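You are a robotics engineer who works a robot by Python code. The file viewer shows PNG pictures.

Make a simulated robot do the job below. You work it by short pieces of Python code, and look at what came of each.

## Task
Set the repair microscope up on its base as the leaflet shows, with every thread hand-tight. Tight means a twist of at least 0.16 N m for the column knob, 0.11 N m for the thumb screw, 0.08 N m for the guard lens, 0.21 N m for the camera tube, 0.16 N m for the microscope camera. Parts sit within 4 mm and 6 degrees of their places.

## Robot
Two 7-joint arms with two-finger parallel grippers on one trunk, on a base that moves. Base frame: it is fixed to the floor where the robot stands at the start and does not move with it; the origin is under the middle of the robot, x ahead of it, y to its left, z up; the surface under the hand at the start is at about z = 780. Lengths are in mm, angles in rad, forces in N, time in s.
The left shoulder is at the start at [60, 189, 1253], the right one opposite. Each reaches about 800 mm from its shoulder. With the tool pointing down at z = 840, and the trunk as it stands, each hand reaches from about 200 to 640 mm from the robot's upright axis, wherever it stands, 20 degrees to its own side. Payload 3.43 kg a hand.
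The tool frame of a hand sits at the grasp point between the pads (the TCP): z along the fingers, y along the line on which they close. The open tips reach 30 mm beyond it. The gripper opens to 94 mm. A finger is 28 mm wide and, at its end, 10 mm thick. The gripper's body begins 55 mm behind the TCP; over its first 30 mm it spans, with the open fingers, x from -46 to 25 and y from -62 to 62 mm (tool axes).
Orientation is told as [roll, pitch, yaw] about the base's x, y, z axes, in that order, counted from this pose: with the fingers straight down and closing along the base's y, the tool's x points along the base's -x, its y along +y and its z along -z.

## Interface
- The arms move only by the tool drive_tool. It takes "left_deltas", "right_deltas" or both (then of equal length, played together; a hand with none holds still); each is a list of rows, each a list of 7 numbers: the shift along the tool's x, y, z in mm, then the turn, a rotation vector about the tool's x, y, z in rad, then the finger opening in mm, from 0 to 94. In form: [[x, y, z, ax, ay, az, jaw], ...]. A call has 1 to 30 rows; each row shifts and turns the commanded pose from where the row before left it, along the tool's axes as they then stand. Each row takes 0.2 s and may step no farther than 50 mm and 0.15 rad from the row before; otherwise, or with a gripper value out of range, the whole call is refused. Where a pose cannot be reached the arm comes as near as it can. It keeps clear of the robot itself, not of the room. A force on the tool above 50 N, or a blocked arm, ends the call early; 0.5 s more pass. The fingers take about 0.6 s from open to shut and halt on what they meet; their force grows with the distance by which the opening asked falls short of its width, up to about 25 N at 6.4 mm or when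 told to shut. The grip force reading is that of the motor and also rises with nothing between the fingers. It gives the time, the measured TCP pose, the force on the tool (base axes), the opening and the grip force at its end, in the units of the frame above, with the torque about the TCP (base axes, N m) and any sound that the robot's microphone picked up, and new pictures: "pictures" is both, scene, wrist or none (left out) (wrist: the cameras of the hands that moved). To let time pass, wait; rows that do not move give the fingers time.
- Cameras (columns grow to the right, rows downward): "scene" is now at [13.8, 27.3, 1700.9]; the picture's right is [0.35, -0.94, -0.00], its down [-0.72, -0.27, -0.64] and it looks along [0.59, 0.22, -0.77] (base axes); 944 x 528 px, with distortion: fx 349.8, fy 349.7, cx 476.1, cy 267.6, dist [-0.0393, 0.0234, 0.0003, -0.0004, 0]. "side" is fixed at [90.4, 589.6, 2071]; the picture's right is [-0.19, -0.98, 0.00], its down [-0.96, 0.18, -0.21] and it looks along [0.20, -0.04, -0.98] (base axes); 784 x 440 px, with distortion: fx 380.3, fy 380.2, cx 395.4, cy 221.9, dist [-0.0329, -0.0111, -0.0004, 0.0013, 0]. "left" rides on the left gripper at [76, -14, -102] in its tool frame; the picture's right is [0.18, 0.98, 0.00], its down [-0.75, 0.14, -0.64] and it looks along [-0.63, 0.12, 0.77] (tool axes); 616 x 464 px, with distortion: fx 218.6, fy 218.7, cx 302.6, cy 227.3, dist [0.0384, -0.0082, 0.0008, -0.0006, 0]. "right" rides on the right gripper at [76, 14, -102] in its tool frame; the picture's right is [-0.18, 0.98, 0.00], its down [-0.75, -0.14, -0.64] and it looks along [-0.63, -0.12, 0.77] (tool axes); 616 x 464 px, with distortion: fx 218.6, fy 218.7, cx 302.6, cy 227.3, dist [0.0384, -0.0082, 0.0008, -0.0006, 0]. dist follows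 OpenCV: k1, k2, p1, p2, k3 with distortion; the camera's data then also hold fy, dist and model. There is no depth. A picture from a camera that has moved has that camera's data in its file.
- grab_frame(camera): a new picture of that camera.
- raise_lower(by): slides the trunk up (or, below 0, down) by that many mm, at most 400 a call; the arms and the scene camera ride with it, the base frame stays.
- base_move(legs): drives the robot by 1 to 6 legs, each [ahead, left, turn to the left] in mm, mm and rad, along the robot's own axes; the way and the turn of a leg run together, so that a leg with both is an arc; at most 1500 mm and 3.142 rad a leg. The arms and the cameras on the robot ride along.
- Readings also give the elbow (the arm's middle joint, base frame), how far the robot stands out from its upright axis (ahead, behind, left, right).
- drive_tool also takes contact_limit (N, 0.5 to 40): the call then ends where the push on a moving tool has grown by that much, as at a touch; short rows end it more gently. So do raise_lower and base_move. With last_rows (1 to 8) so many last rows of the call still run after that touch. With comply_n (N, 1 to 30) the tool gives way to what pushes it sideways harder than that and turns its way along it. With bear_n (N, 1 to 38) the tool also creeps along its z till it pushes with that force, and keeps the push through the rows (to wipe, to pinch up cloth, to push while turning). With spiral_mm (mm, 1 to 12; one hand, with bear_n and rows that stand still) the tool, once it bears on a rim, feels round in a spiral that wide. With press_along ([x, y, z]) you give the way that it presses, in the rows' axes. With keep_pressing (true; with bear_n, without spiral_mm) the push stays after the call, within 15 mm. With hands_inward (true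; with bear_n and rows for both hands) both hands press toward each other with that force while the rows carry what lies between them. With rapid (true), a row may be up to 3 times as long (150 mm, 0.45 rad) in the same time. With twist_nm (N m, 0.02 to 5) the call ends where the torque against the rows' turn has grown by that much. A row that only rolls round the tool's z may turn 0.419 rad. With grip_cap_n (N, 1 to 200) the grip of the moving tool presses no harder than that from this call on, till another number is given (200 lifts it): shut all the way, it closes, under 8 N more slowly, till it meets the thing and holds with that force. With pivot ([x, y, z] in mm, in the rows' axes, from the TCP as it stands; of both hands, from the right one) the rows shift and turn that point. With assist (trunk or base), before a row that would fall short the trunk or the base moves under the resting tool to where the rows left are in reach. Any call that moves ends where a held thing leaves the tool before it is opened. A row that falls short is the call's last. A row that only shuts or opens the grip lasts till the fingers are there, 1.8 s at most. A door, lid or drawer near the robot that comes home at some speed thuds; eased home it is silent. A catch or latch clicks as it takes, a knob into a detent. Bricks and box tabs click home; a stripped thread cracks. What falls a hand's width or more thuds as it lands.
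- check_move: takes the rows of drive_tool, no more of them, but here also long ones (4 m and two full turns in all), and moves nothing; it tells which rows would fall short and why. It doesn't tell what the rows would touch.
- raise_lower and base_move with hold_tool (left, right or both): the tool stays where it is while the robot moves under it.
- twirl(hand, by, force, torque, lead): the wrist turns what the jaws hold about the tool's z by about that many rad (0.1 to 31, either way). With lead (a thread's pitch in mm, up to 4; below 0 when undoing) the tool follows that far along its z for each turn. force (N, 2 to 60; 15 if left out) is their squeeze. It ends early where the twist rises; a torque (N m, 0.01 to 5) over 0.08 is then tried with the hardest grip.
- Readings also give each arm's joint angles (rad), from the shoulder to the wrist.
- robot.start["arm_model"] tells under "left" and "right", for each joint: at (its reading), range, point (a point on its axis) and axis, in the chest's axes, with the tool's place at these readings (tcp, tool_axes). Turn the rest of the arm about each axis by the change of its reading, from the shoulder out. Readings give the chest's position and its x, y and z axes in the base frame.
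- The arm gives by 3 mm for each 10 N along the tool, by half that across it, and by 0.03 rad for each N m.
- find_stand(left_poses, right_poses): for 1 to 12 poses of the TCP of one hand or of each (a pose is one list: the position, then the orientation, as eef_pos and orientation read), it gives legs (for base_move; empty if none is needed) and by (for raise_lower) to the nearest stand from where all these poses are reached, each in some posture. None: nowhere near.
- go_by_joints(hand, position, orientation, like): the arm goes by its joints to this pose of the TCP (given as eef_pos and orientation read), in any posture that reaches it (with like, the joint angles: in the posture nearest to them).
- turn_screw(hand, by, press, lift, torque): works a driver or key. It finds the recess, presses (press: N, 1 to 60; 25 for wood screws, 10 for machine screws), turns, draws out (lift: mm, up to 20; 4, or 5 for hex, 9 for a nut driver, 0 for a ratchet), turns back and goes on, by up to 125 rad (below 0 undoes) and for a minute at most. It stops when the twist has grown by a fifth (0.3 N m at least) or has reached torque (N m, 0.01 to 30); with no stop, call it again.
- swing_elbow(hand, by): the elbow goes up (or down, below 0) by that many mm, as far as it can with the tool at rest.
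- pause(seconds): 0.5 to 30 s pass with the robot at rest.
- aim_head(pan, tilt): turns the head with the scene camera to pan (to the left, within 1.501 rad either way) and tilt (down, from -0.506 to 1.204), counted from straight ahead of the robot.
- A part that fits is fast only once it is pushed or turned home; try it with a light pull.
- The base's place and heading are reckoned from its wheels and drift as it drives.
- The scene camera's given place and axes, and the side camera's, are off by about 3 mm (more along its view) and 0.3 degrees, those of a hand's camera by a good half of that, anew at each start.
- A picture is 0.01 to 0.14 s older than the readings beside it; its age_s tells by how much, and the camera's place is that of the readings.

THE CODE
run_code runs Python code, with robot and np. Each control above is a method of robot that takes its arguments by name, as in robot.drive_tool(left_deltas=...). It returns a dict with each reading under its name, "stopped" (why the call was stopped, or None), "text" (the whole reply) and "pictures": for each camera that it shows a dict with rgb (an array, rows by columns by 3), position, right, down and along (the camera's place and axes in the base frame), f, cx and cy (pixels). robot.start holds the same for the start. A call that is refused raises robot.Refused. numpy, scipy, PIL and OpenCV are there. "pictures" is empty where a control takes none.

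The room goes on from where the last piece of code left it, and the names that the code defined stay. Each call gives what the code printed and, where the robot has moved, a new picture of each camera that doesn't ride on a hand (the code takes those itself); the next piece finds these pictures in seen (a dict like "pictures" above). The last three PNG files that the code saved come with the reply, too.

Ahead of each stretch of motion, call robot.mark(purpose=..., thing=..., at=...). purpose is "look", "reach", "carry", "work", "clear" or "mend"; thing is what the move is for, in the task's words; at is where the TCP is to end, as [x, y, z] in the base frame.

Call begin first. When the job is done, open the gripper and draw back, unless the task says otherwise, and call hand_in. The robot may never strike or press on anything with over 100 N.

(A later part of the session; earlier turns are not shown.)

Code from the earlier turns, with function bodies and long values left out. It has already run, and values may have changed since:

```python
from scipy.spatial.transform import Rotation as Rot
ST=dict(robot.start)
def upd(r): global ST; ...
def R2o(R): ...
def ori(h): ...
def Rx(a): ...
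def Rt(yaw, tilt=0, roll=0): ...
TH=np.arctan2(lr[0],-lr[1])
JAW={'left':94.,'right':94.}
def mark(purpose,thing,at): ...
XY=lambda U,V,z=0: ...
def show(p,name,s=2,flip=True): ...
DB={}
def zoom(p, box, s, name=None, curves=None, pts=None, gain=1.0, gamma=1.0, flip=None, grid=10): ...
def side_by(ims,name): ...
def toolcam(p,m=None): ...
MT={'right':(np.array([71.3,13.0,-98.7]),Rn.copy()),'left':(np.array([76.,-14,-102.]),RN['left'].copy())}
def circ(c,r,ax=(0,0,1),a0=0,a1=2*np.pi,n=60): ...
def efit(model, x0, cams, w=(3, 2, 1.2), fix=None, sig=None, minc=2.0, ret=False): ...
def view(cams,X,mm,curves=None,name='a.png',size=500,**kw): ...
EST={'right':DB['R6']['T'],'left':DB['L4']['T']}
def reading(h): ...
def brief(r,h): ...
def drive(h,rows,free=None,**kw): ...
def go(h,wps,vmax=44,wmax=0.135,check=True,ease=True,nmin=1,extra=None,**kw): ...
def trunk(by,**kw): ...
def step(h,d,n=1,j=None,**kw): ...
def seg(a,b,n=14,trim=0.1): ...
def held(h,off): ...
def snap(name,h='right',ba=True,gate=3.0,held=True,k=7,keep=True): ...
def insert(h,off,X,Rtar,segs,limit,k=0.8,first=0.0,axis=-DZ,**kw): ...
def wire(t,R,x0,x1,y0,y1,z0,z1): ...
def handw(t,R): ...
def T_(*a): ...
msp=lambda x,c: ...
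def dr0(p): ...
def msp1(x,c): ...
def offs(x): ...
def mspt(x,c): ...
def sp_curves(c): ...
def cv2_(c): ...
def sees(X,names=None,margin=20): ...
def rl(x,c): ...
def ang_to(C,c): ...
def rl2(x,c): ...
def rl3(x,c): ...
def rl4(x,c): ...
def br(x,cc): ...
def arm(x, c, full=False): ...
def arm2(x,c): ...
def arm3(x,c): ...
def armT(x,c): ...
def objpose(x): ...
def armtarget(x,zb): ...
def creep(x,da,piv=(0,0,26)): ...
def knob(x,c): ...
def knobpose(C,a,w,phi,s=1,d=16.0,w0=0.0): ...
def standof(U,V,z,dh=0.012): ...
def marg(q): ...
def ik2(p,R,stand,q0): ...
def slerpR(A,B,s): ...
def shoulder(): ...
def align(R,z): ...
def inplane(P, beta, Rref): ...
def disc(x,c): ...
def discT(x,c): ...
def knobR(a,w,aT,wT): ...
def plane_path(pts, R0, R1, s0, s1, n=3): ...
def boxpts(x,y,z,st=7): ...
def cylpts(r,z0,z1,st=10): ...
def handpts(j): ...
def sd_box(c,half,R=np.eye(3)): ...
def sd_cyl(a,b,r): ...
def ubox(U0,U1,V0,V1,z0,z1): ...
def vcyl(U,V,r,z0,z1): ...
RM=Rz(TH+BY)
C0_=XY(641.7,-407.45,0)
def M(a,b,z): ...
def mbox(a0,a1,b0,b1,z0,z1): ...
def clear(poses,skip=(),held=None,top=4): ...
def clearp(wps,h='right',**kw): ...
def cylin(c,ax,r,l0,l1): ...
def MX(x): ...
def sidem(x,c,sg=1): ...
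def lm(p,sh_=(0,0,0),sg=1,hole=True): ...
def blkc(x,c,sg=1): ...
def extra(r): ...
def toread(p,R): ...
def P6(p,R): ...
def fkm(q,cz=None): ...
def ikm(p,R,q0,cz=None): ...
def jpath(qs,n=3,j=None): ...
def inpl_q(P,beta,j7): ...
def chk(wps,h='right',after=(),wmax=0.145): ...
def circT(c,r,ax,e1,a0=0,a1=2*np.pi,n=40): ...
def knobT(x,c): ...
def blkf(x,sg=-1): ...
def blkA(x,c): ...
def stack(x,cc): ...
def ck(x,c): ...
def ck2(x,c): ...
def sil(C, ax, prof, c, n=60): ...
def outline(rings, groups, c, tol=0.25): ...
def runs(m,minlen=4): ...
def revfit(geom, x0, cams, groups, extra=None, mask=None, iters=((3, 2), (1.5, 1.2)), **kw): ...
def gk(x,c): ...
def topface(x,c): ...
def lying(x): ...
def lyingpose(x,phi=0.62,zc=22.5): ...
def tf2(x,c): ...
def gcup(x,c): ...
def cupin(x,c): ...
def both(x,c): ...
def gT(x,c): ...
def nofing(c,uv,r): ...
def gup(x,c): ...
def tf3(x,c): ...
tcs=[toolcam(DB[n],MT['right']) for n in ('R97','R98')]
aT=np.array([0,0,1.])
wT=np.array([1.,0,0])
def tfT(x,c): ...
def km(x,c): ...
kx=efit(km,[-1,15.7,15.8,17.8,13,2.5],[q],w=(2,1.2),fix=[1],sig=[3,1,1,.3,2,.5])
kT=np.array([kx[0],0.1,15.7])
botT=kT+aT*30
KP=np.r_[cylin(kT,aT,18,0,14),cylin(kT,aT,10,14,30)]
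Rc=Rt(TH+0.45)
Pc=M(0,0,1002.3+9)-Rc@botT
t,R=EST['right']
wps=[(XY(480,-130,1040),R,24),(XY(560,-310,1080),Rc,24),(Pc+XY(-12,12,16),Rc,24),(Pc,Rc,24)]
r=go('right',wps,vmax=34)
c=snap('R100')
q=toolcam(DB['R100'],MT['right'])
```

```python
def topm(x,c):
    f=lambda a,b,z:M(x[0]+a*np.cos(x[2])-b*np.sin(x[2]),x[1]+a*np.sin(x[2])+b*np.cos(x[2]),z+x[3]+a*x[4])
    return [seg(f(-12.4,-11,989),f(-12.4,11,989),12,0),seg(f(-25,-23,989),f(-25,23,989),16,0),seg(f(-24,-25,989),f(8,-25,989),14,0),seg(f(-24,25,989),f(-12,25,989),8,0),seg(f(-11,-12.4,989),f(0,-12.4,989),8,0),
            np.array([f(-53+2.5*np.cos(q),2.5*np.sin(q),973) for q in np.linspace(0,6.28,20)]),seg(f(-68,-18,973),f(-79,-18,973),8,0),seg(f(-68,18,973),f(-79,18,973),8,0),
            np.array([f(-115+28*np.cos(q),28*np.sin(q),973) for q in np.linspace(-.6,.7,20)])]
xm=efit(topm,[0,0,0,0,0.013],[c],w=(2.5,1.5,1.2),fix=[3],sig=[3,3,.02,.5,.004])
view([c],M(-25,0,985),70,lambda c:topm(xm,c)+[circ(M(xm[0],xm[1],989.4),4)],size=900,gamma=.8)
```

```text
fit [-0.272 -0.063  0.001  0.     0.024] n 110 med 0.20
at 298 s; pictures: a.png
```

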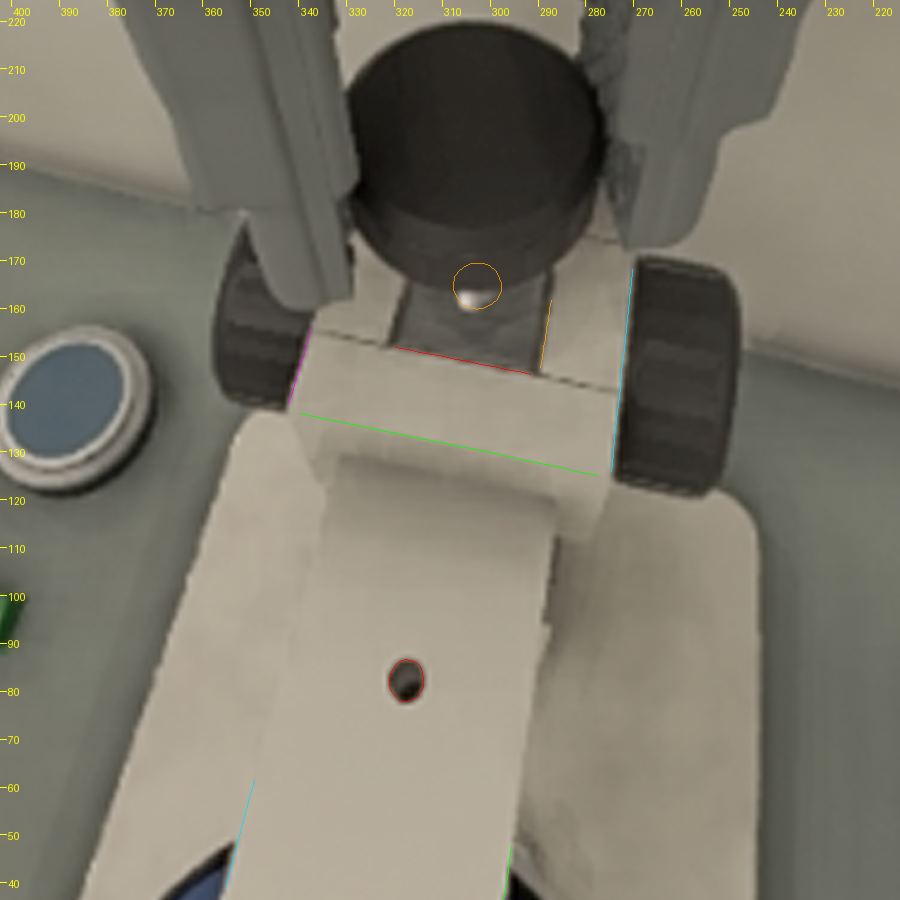

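```python
STUD=M(0.1,0,0); botT=np.array([-1.0,0.1,45.7])
r=insert('right',botT,STUD,Rc,[(2,1.8),(14,1.0)],4,k=0.85,first=1.5)
c=snap('R101',keep=False); print(RM.T@(held('right',botT)-C0_))
q=toolcam(DB['R101'],MT['right']); k2=efit(km,kx,[q],w=(2,1.2),fix=[1,2,3,4,5])
view([c],M(-10,0,1000),55,None,size=800,gamma=.7)
```

```text
corr [ 0.612 -0.598  0.   ] [-0.003  0.003  0.   ]
right t 301.4 uvz [ 638.3 -409.9 1040.7] ori [ 0.002 -0.001  0.447] F [-2.4 -0.9 -0.3] T [0.04 0.04 0.02] w 34.5 g 24.7 q [ 0.62  0.97  0.39  1.08  0.    0.7  -1.05] chest 1343.8 STOP stopped in row 15 (right hand): the force on the tool changed by as much as was asked; the commanded pose now lies on the row's line, as far along as the tool got
   >> stops so far: 3, the hardest at 74 N | stopped in row 15 (right hand): the force on the tool changed by as much as was asked; the commanded pose now lies on the row's line, as far along as the tool got
R101 {'R100': 175, 'R39': 100, 'R35': 93, 'R63': 93, 'R48': 89, 'R45': 91, 'R31': 42}
BA 44 pics 3102 pts med px 0.16 mount [ 71.798  12.885 -98.808] [-0.172 -2.167 -2.726] drift {5: array([6.702, 2.23 , 8.954])}
   R101 inl 169 true-read [ 0.4  0.6  0.2 -0.2 -0.4 -0.5]
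   est [ 640.   -408.33 1040.8 ] [ 0.003 -0.003  0.449]
[ -0.796  -0.144 995.1  ]
   fit [-1.166 15.7   15.762 17.608 13.878  2.427] n 71 med 0.13
at 301 s; pictures: scene, side, a.png
```

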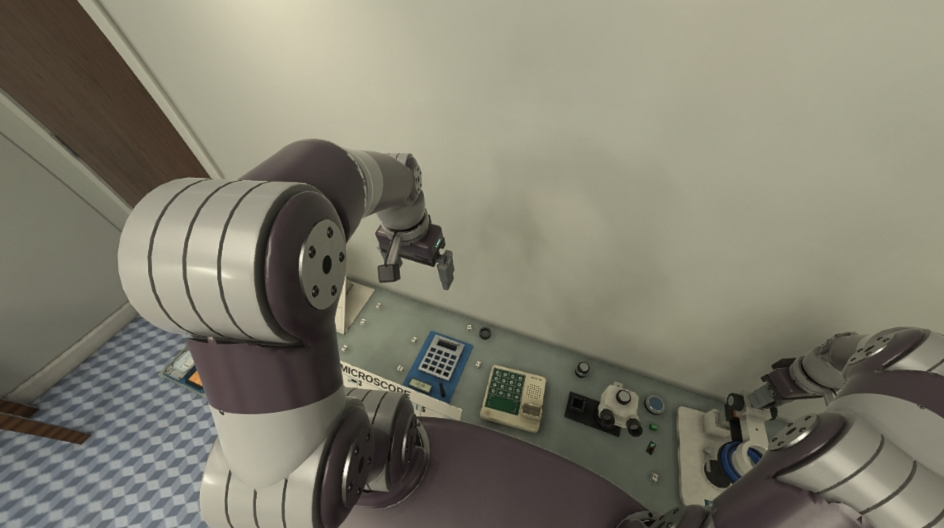

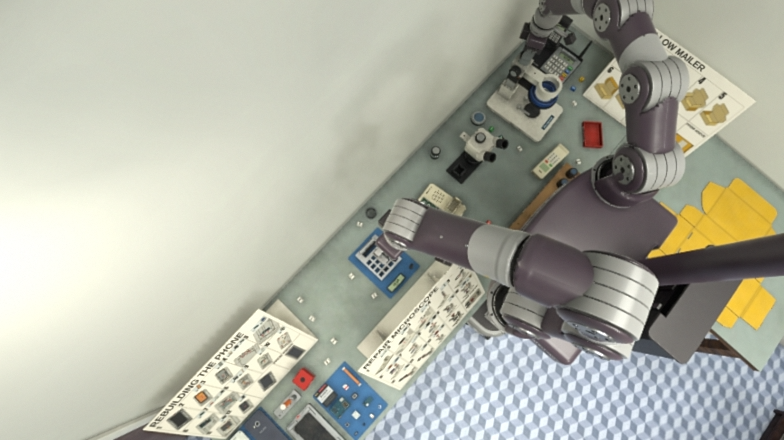

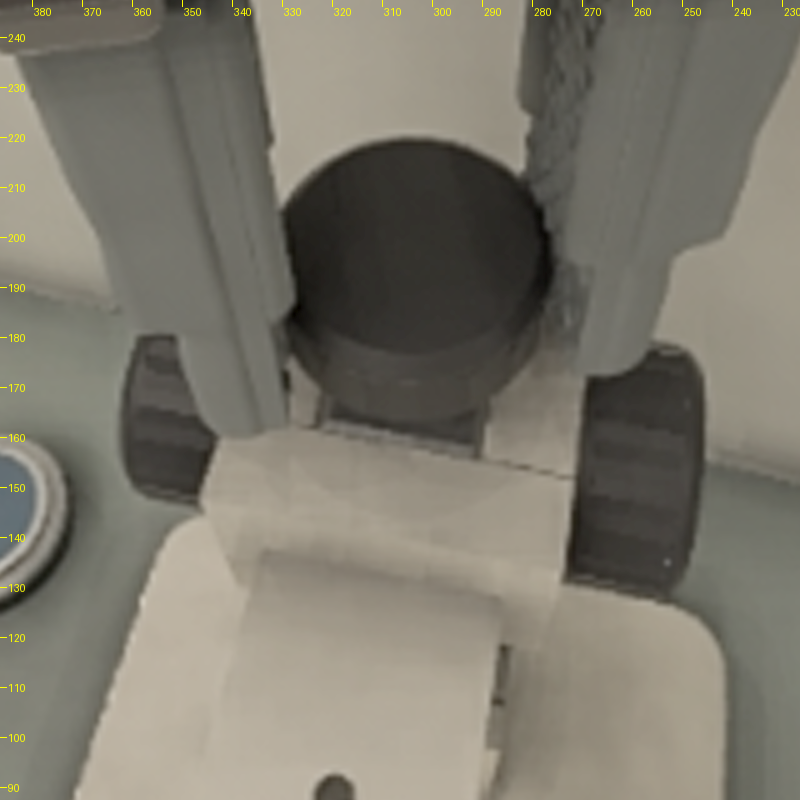

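```python
mark('work','column knob',EST['right'][0]-[0,0,5])
z0=reading('right')[0][2]; R=EST['right'][1]; lat=R.T@XY(-0.3,-0.1,0)
rows=[[*lat,0,0,0.2,24]]+[[0,0,0,0,0,0.4,24]]*5+[[0,0,0,0,0,0.2,24]]+[[0,0,0,0,0,0,24]]*2
r=drive('right',rows,bear_n=4,twist_nm=0.12,pivot=[-1.0,0.1,0]); print(r['text'][-700:]); print(reading('right')[0][2]-z0)
c=snap('R102',ba=False); show(DB['R102'],'a.png',2.5)
```

```text
right t 303.4 uvz [ 641.3 -406.2 1039.5] ori [ 0.002 -0.002 -1.959] F [-0.5 -0.6  6. ] T [0.06 0.01 0.02] w 34.5 g 24.8 q [ 0.61  0.97  0.4   1.07 -0.    0.69  1.36] chest 1344.8 
   >> stops so far: 3, the hardest at 74 N
1039.5]
right_orientation: [0.002, -0.002, -1.33]
right_contact_force: [0.0, -0.8, 6.0]
right_mean force: [-0.66, 0.44, 3.08]
right_ft_torque: [0.04, 0.04, 0.02]
right_width: 34.5
right_gripper_force: 24.8
right_joint angles: [0.613, 0.974, 0.398, 1.073, -0.002, 0.691, 1.363]
right_elbow: [548.1, 43.5, 1432.4]
right joints allow a turn about the tool's z of: [1.571, -4.363]
trunk travel left (down, up): [-917.0, 73.0]
robot x, y, heading: [92.3, 151.1, 0.647]
stands out: [533.0, 254.0, 323.0, 526.0]
chest position: [95.7, 149.9, 1344.8]
chest axes: [[0.7986, 0.6018, -0.0009], [-0.6018, 0.7986, 0.0004], [0.0009, 0.0002, 1.0]]
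head pan, tilt: [0.361, 0.881]
stops so far: 3, the hardest at 74 N
-1.2000000000000455
   est [ 641.26 -406.16 1039.5 ] [ 0.002 -0.002 -1.959]
at 303 s; pictures: scene, side, a.png
```

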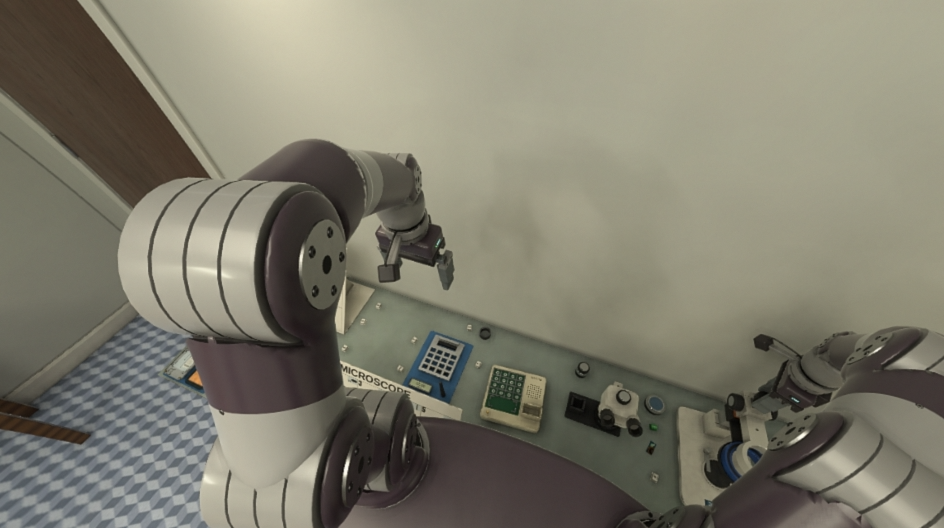

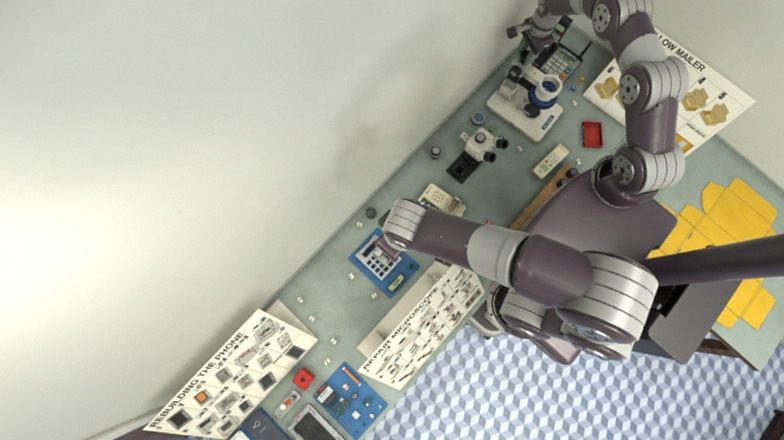

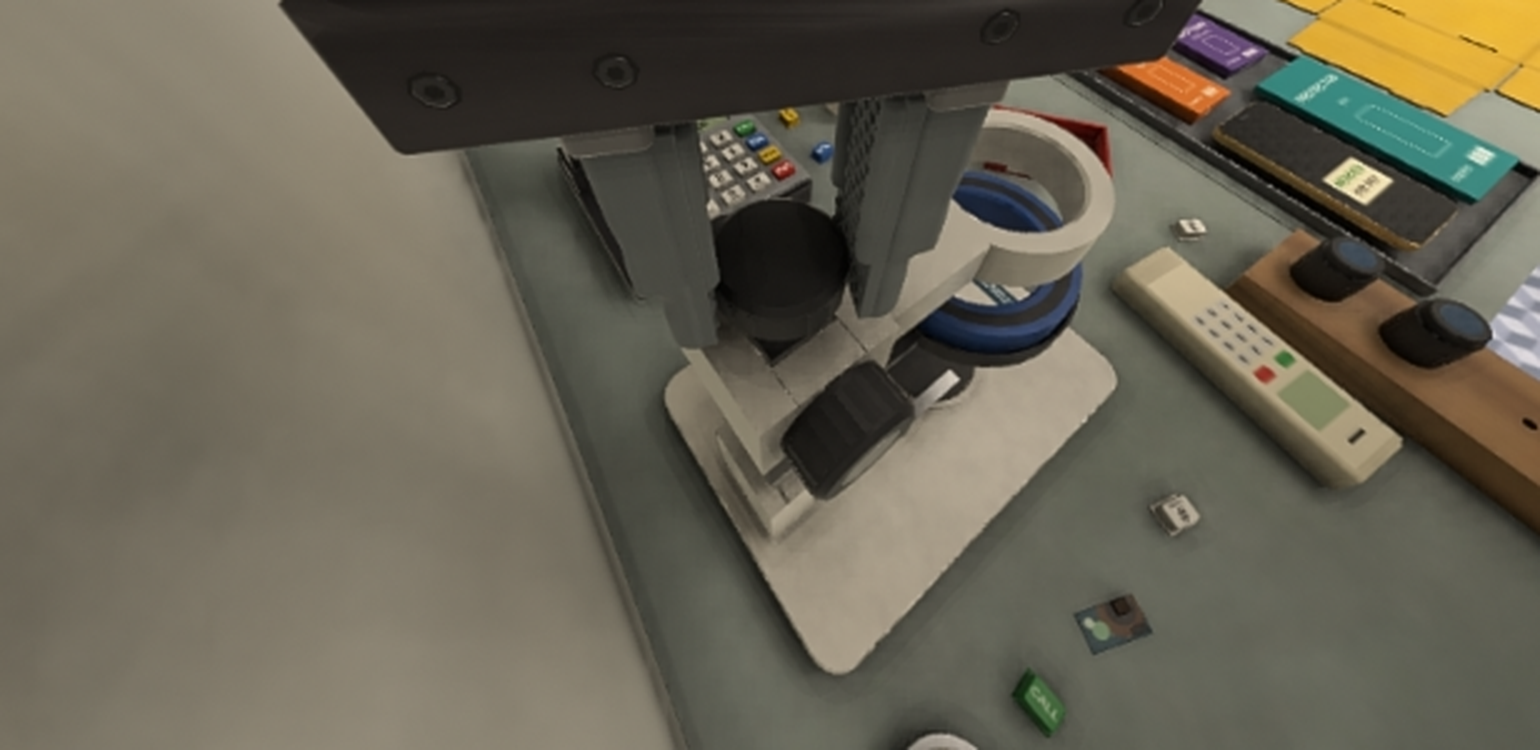

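```python
R=EST['right'][1]
r=drive('right',[[-1.0,0.1,-1.2,0,0,0,44]]+[[0,0,0,0,0,-0.2,44]]+[[0,0,0,0,0,-0.4,44]]*7+[[0,0,0,0,0,-0.2,44]])
c=snap('R103',ba=False); q=toolcam(DB['R103'],MT['right'])
def km2(x,c):
    C=np.array(x[:3])
    return [circT(C,15.76,aT,wT,-1.0,1.0,24),circT(C,15.76,aT,wT,np.pi-.8,np.pi+.8,20),circT(C+aT*13.9,17.6,aT,wT,-1.0,1.0,24),circT(C+aT*2.4,17.6,aT,wT,-1.5,-2.0,8),circT(C+aT*2.4,17.6,aT,wT,1.5,2.0,8)]
k3=efit(km2,[0,0,15.7],[q],w=(3,2,1.2),fix=[2]); k4=efit(km2,k3,[q],w=(2,1.2))
zoom(q,(240,110,370,240),7,'a.png',gamma=.6,curves=km2(k3,q))
```

```text
right t 305.8 uvz [ 640.8 -408.3 1038.8] ori [ 0.002 -0.     1.255] F [ 0.5 -0.6  0.2] T [0. 0. 0.] w 44.0 g 0.0 q [ 0.62  0.98  0.4   1.06  0.    0.7  -1.85] chest 1344.1 
   >> stops so far: 3, the hardest at 74 N
   read-pred [-0.2 -1.2 -1.9] [ 3.  3. 14.]
   est [ 640.89 -407.71 1039.75] [0.    0.001 1.248]
   fit [-0.789  1.057 15.7  ] n 62 med 0.31
   fit [ 0.246  1.001 13.988] n 59 med 0.15
at 306 s; pictures: scene, side, a.png
```

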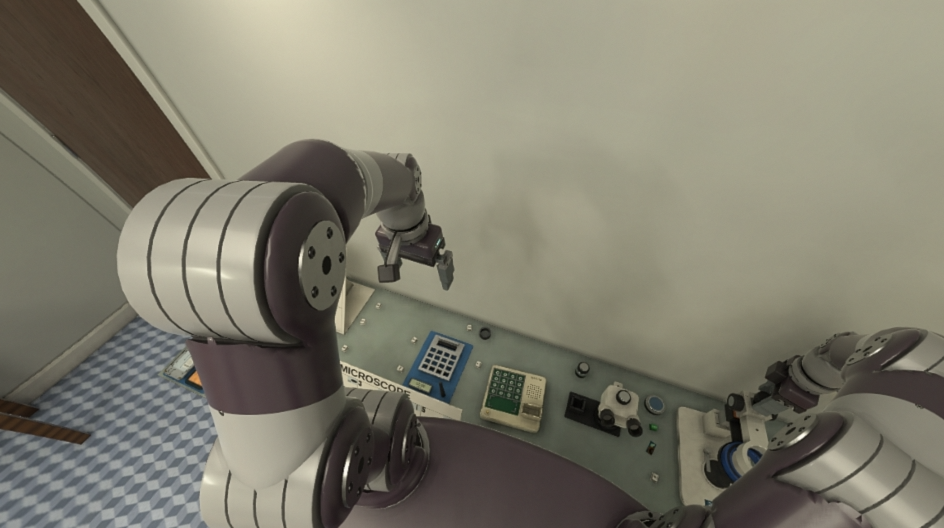

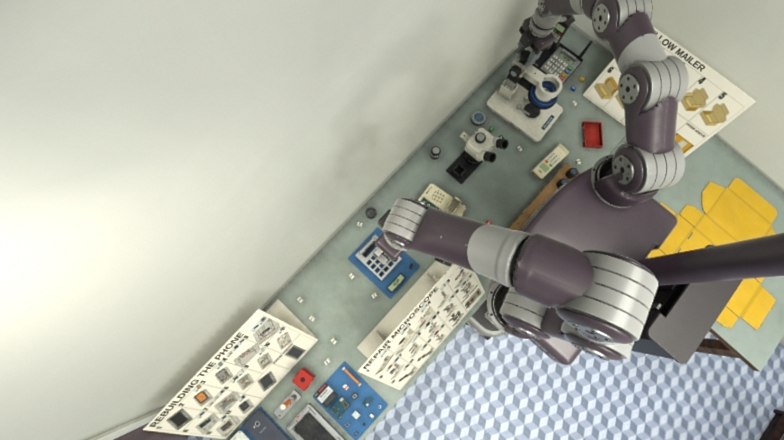

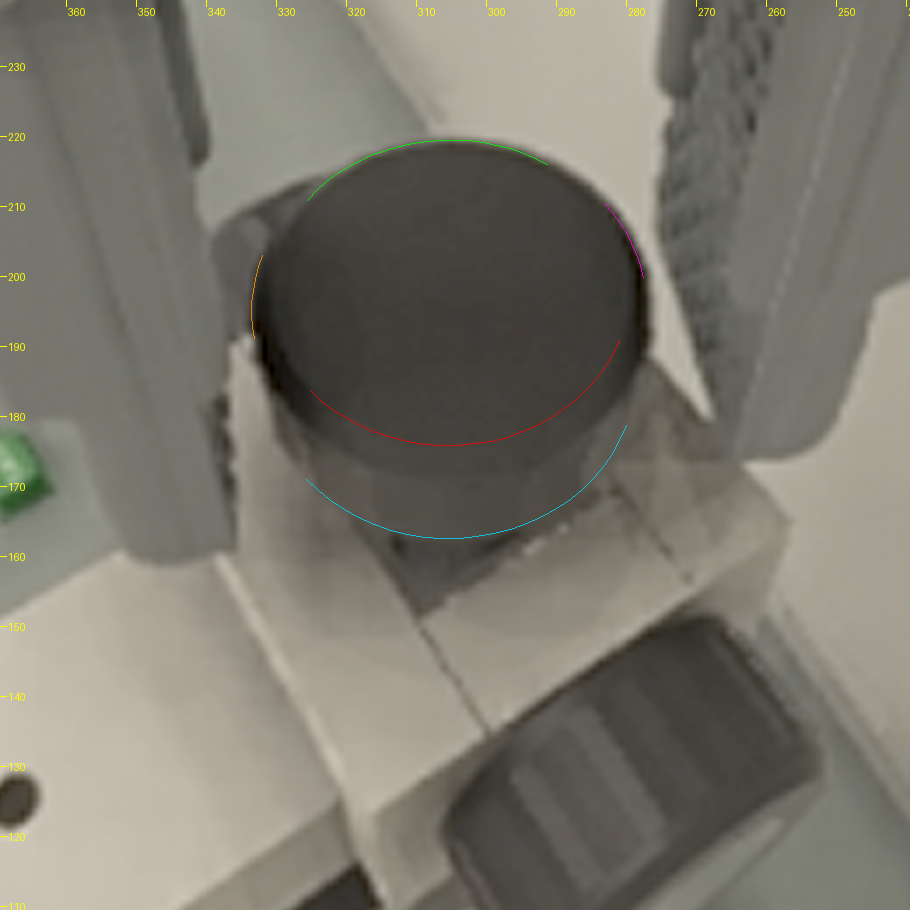

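```python
r=drive('right',[[-0.2,0.6,0,0,0,0,44]])
def twirl(by,torque,lead,force=15,h='right'):
    r=upd(robot.twirl(hand=h,by=float(by),force=force,torque=float(torque),lead=float(lead))); brief(r,h); EST[h]=reading(h); JAW[h]=ST[h+'_width']
    known=('t:','left_','right_','trunk','robot x','stands','chest','head pan','right joints','left joints')
    print('   ',[l for l in r['text'].split('\n') if not l.startswith(known)]); return r
r=twirl(6.3,0.21,1.5)
c=snap('R104',ba=False); q=toolcam(DB['R104'],MT['right']); k5=efit(km2,k4,[q],w=(3,2,1.2))
zoom(q,(240,110,370,240),7,'a.png',gamma=.6,curves=km2(k5,q))
```

```text
right t 306.2 uvz [ 640.6 -407.  1038.7] ori [0.002 0.    1.249] F [-0.4 -0.2  0. ] T [-0.03 -0.    0.01] w 44.0 g 0.1 q [ 0.62  0.98  0.4   1.07  0.    0.7  -1.85] chest 1344.1 
   >> stops so far: 3, the hardest at 74 N
   read-pred [ 0.2  0.3 -1.1] [2. 1. 1.]
right t 342.5 uvz [ 640.7 -408.5 1036. ] ori [ 0.005  0.011 -0.265] F [ 0.6 -0.6 -0.1] T [0.02 0.01 0.01] w 53.6 g 0.1 q [ 0.62  0.99  0.4   1.04  0.    0.72 -0.34] chest 1344.2 
   >> stops so far: 3, the hardest at 74 N | fingers rolled: 6.301 | strokes: 6
    ['stops so far: 3, the hardest at 74 N', 'fingers rolled: 6.301', 'strokes: 6']
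   est [ 640.69 -408.47 1036.  ] [ 0.005  0.011 -0.265]
   fit [ 0.188  0.77  12.41 ] n 74 med 0.09
at 343 s; pictures: scene, side, a.png
```

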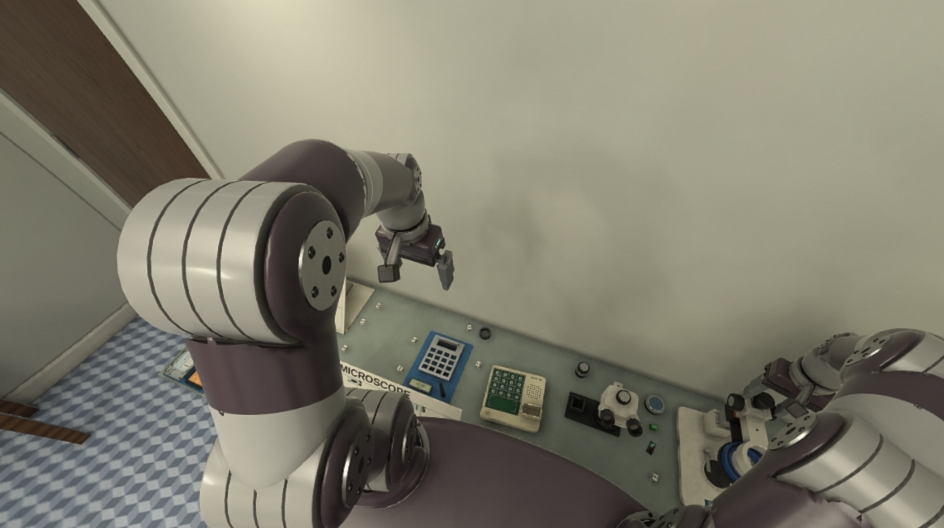

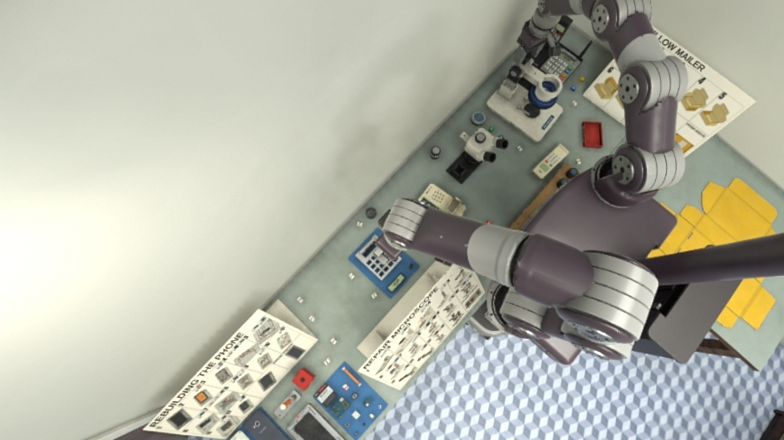

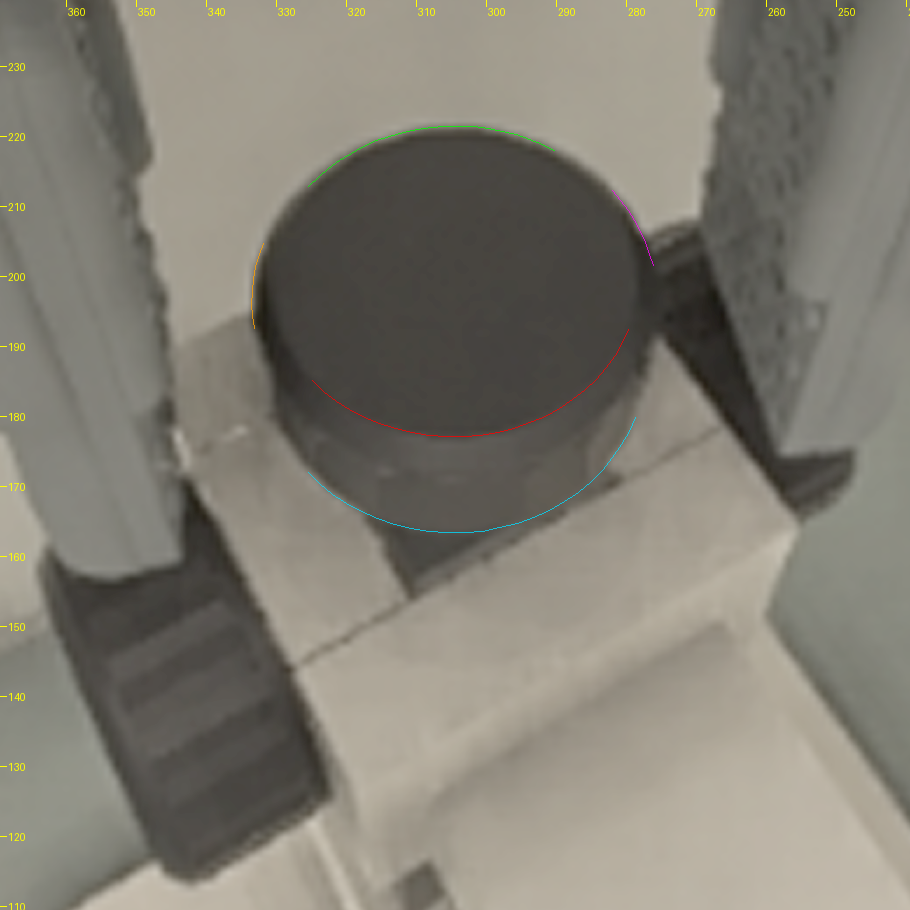

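```python
def yawof(h='right'): 
    y=R2o(EST[h][1])[2]-TH; return (y+np.pi)%(2*np.pi)-np.pi
def rollrows(a,j,lead=0,mx=0.4):
    n=int(np.ceil(abs(a)/mx)); ws=np.ones(n+1); ws[0]=ws[-1]=.5; ws=ws/ws.sum()*a
    return [[0,0,lead*w/2/np.pi,0,0,w,j] for w in ws]
def stroke(back,fwd,jo,lead,cap=8,tw=0.08,first=(0,0,0,0,0,0),js=0,mx=0.35):
    rows=[[*first,jo]]+(rollrows(-back,jo) if back>0.01 else [])+[[0,0,0,0,0,0,js]]
    r=drive('right',rows,grip_cap_n=cap)
    if r['stopped']: return r
    r=drive('right',rollrows(fwd,js,lead,mx),twist_nm=tw,grip_cap_n=cap); return r
t,R=EST['right']; rv=Rot.from_matrix(R.T@Rt(TH+yawof())).as_rotvec(); print(rv)
r=stroke(1.8-yawof(),3.6,44,1.25,first=(0.0,0.5,-2.0,*(0.7*rv)))
for i in range(2):
    if r['stopped']: break
    r=stroke(3.6,3.6,44,1.25)
c=snap('R105',ba=False); q=toolcam(DB['R105'],MT['right']); k5=efit(km2,[0,0,14],[q],w=(3,2,1.2))
zoom(q,(240,110,370,240),7,'a.png',gamma=.6,curves=km2(k5,q))
```

```text
[ 0.005 -0.011 -0.   ]
right t 345.6 uvz [ 640.2 -407.  1039.3] ori [ 0.007 -0.004  1.805] F [1.  0.5 0.5] T [-0.02 -0.06 -0.01] w 34.4 g 7.2 q [ 0.61  0.97  0.41  1.06 -0.    0.71 -2.4 ] chest 1344.2 
   >> stops so far: 3, the hardest at 74 N
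   read-pred [-0.7  1.   1.3] [-0.  5.  5.]
right t 348.6 uvz [ 639.6 -407.3 1037.7] ori [-0.003 -0.001 -1.802] F [0.5 0.1 1.1] T [ 0.   -0.05  0.01] w 34.1 g 6.7 q [ 0.61  0.97  0.41  1.06 -0.    0.7   1.2 ] chest 1344.1 
   >> stops so far: 3, the hardest at 74 N
   read-pred [-0.9  0.2 -0.2] [-3. -2. -5.]
right t 352.6 uvz [ 639.5 -406.7 1037.8] ori [0.003 0.    1.802] F [0.2 0.3 0.1] T [-0.03 -0.06  0.  ] w 34.9 g 7.5 q [ 0.61  0.97  0.41  1.06 -0.    0.7  -2.4 ] chest 1344.2 
   >> stops so far: 3, the hardest at 74 N
   read-pred [-0.6  0.7 -0. ] [-2. -1.  2.]
right t 355.4 uvz [ 639.8 -407.8 1037.1] ori [-0.004 -0.002 -1.806] F [ 0.2 -2.5  0.5] T [-0.07 -0.09  0.07] w 34.9 g 7.4 q [ 0.61  0.98  0.41  1.05 -0.01  0.7   1.21] chest 1344.2 
   >> stops so far: 3, the hardest at 74 N
   read-pred [ 0.  -0.8  0. ] [-1.  1. -7.]
right t 359.3 uvz [ 640.  -407.2 1033.7] ori [ 0.002 -0.004  1.802] F [-1.3 -0.4  0.4] T [-0.    0.08 -0.01] w 35.2 g 6.0 q [ 0.61  0.98  0.41  1.05  0.    0.7  -2.4 ] chest 1344.1 
   >> stops so far: 3, the hardest at 74 N
   read-pred [ 0.2  0.2 -3.4] [ 4. -1.  4.]
right t 362.6 uvz [ 641.1 -408.5 1034.7] ori [-0.004  0.001 -1.799] F [0.7 0.9 0.7] T [ 0.01 -0.05  0.02] w 35.1 g 6.9 q [ 0.62  0.99  0.41  1.05 -0.    0.7   1.2 ] chest 1344.2 
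   >> stops so far: 3, the hardest at 74 N
   read-pred [ 1.2 -1.2  0. ] [0. 0. 1.]
   est [ 640.47 -407.91 1034.69] [-0.004  0.001 -1.8  ]
   fit [ 0.35   0.144 14.041] n 68 med 0.19
at 363 s; pictures: scene, side, a.png
```

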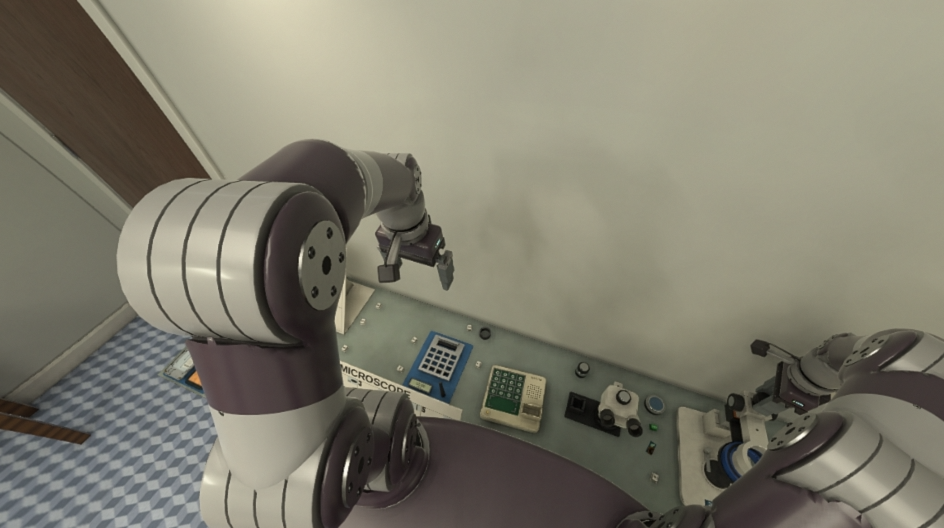

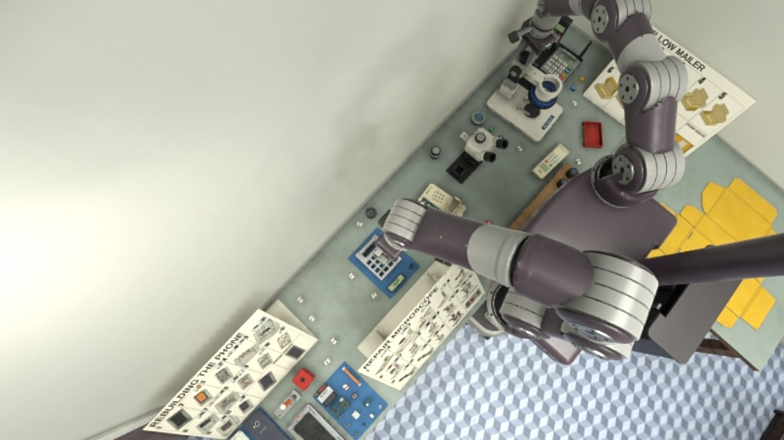

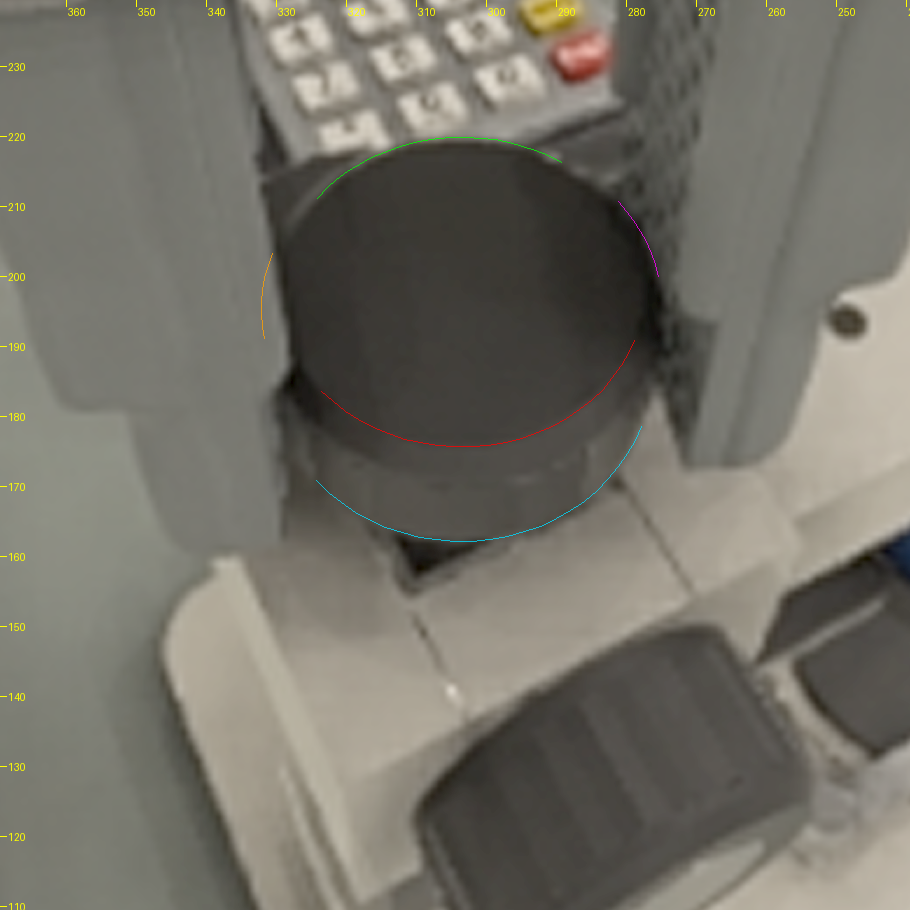

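```python
for i in range(3):
    r=stroke(3.6,3.6,44,1.5,mx=0.25); print(extra(r), ST['right_ft_torque'])
    if r['stopped']: break
c=snap('R106',ba=False); q=toolcam(DB['R106'],MT['right']); k5=efit(km2,[0,0,14],[q],w=(3,2,1.2))
```

```text
right t 366.4 uvz [ 641.1 -408.4 1034. ] ori [ 0.004 -0.005  1.805] F [-0.6  0.2  0. ] T [0.   0.04 0.05] w 34.3 g 7.0 q [ 0.61  0.99  0.41  1.05  0.    0.7  -2.41] chest 1344.2 
   >> stops so far: 3, the hardest at 74 N
   read-pred [ 0.6 -0.5 -0.7] [2. 1. 5.]
right t 370.0 uvz [ 641.8 -406.9 1034.7] ori [-0.009  0.002 -1.798] F [-1.1 -0.3  0.6] T [ 0.03 -0.04  0.01] w 33.7 g 6.5 q [ 0.61  0.99  0.41  1.04 -0.    0.71  1.21] chest 1344.3 
   >> stops so far: 3, the hardest at 74 N
   read-pred [1.  1.2 1.2] [ 1.  4. -1.]
[] [0.05, -0.01, 0.01]
right t 374.0 uvz [ 641.1 -407.9 1034.3] ori [0.    0.001 1.808] F [ 0.8 -0.3  0.7] T [-0.01 -0.06  0.01] w 34.9 g 6.9 q [ 0.62  0.98  0.41  1.05  0.    0.69 -2.41] chest 1346.0 
   >> stops so far: 3, the hardest at 74 N
   read-pred [-0.2 -0.4  0.2] [-4. -7.  6.]
right t 376.1 uvz [ 640.5 -407.9 1033.9] ori [0.006 0.005 0.286] F [-0.   0.5  0. ] T [ 0.01  0.   -0.04] w 34.5 g 6.7 q [ 0.62  0.99  0.41  1.04  0.    0.7  -0.89] chest 1345.9 STOP stopped in row 9 (right hand): the torque grew by the amount asked; the commanded pose is now the measured one
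   >> stops so far: 3, the hardest at 74 N | stopped in row 9 (right hand): the torque grew by the amount asked; the commanded pose is now the measured one
[] [0.01, 0.01, -0.04]
   est [ 640.46 -407.93 1033.9 ] [0.006 0.005 0.286]
   fit [-0.245  0.419 12.572] n 68 med 0.13
at 376 s; pictures: scene, side
```

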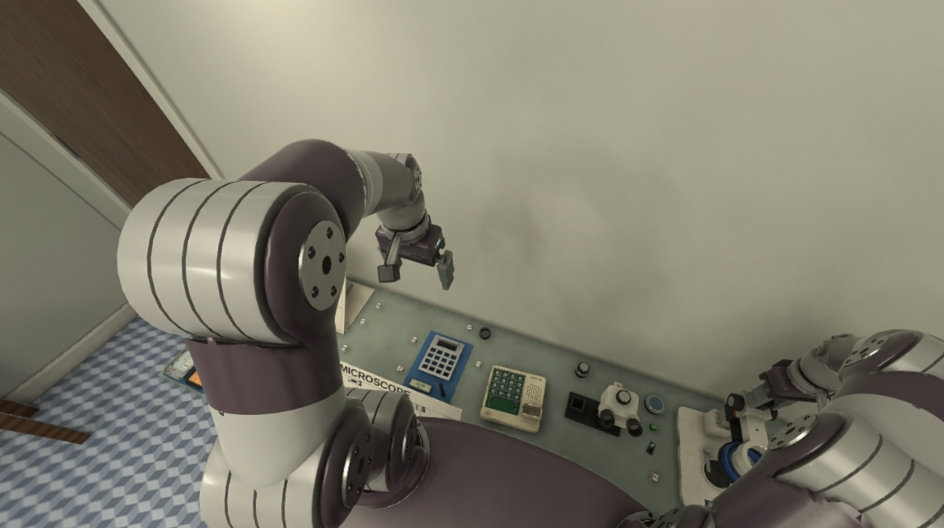

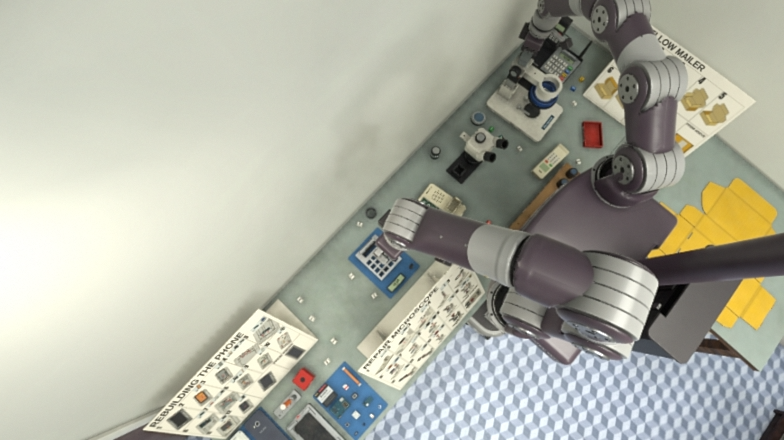

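```python
r=drive('right',[[0,0,0,0,0,0,0]],grip_cap_n=200)
y0=yawof(); T0=np.array(ST['right_ft_torque'])
r=drive('right',[[0,0,0,0,0,0.04,0]]*25,twist_nm=0.21); print(y0-yawof(), T0, ST['right_ft_torque'], extra(r))
```

```text
right t 376.7 uvz [ 640.7 -408.  1033.9] ori [0.007 0.006 0.292] F [ 0.4 -0.4  0.2] T [-0.03 -0.03 -0.06] w 33.8 g 23.6 q [ 0.62  0.99  0.41  1.04  0.    0.71 -0.89] chest 1346.0 
   >> stops so far: 3, the hardest at 74 N
   read-pred [ 0.2 -0.   0. ] [1. 1. 6.]
right t 377.8 uvz [ 640.8 -407.9 1033.9] ori [0.009 0.005 0.231] F [0.3 0.5 1.3] T [ 0.01  0.01 -0.16] w 33.8 g 23.9 q [ 0.62  0.99  0.41  1.04  0.    0.71 -0.83] chest 1346.0 STOP stopped in row 3 (right hand): the torque grew by the amount asked; the commanded pose is now the measured one
   >> stops so far: 3, the hardest at 74 N | stopped in row 3 (right hand): the torque grew by the amount asked; the commanded pose is now the measured one
0.05649990320016496 [-0.01 -0.04 -0.06] [0.0, 0.01, -0.16] []
at 378 s; pictures: scene, side
```

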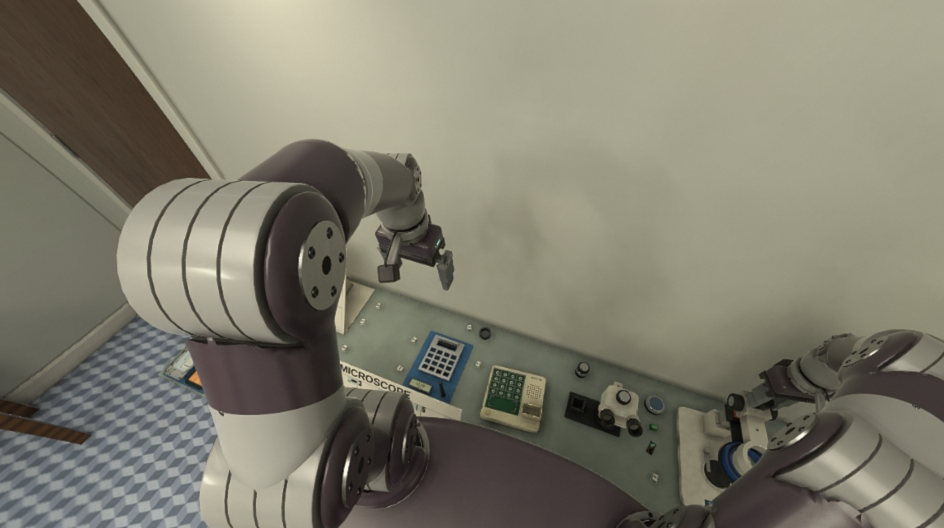

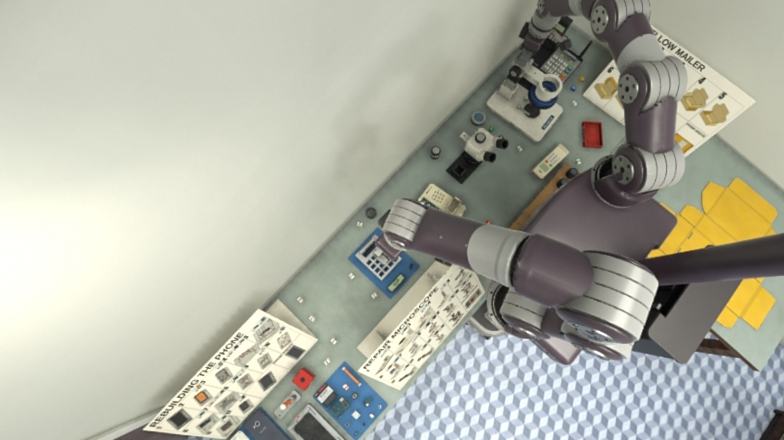

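```python
def tq(r,h='right'): return -float(np.dot(r[h+'_ft_torque'],ori(h)[:,2]))
def tighten(target,stepa=0.015,nmax=14,j=0,sgn=1):
    out=[]
    for i in range(nmax):
        r=upd(robot.drive_tool(right_deltas=[[0,0,0,0,0,sgn*stepa,j],[0,0,0,0,0,0,j]])); T=sgn*tq(r); out.append((round(R2o(ori('right'))[2]-TH,3),round(T,3)))
        if r['stopped'] or 'heard' in r['text']: print(r['stopped'],extra(r)); break
        if T>=target: break
    EST['right']=reading('right'); print(out); return T
T=tighten(0.21)
```

```text
[(np.float64(0.217), 0.03), (np.float64(0.209), 0.21), (np.float64(0.195), 0.239)]
at 379 s; pictures: scene, side
```

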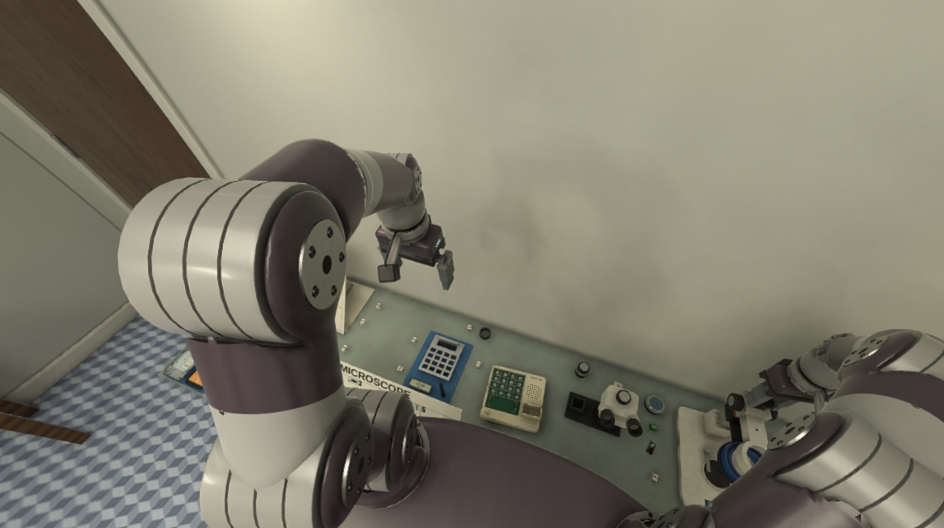

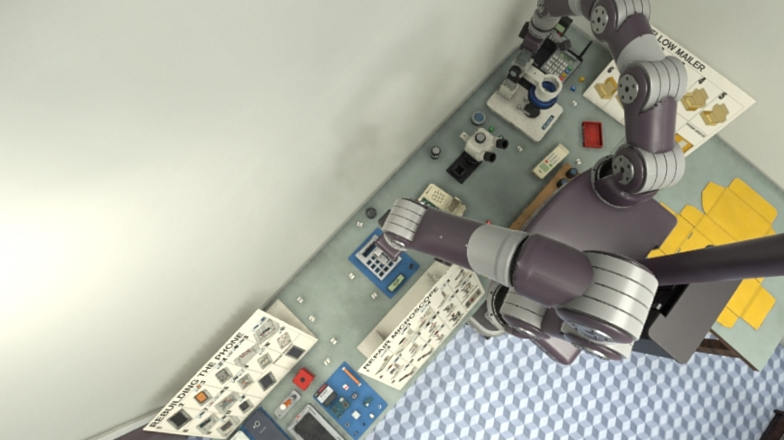

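```python
X=XY(570,-140,880); s=sees(X,margin=30); print(s)
view([DB[n]['c'] for n in ('R89','R32','R33')],X,105,size=620,gamma=.7)
view([DB[n]['c'] for n in ('R100','R48','R4')],X,105,size=620,gamma=.7,name='b.png')
view([DB[n]['c'] for n in ('R60','R99','R49')],X,115,size=620,gamma=.7,name='c.png')
```

```text
[(221, 'R34', 212, 172), (242, 'R33', 219, 160), (291, 'R99', 220, 243), (314, 'R40', 155, 61), (319, 'R89', 195, 88), (321, 'R32', 255, 148), (360, 'R4', 252, 211), (370, 'R48', 544, 61), (383, 'R65', 581, 37), (388, 'R101', 555, 127), (397, 'R100', 544, 123), (422, 'R103', 416, 252), (427, 'L0', 325, 191), (510, 'R0', 530, 217), (517, 'R81', 376, 224), (529, 'L3', 273, 175)]
at 379 s; pictures: a.png, b.png, c.png
```

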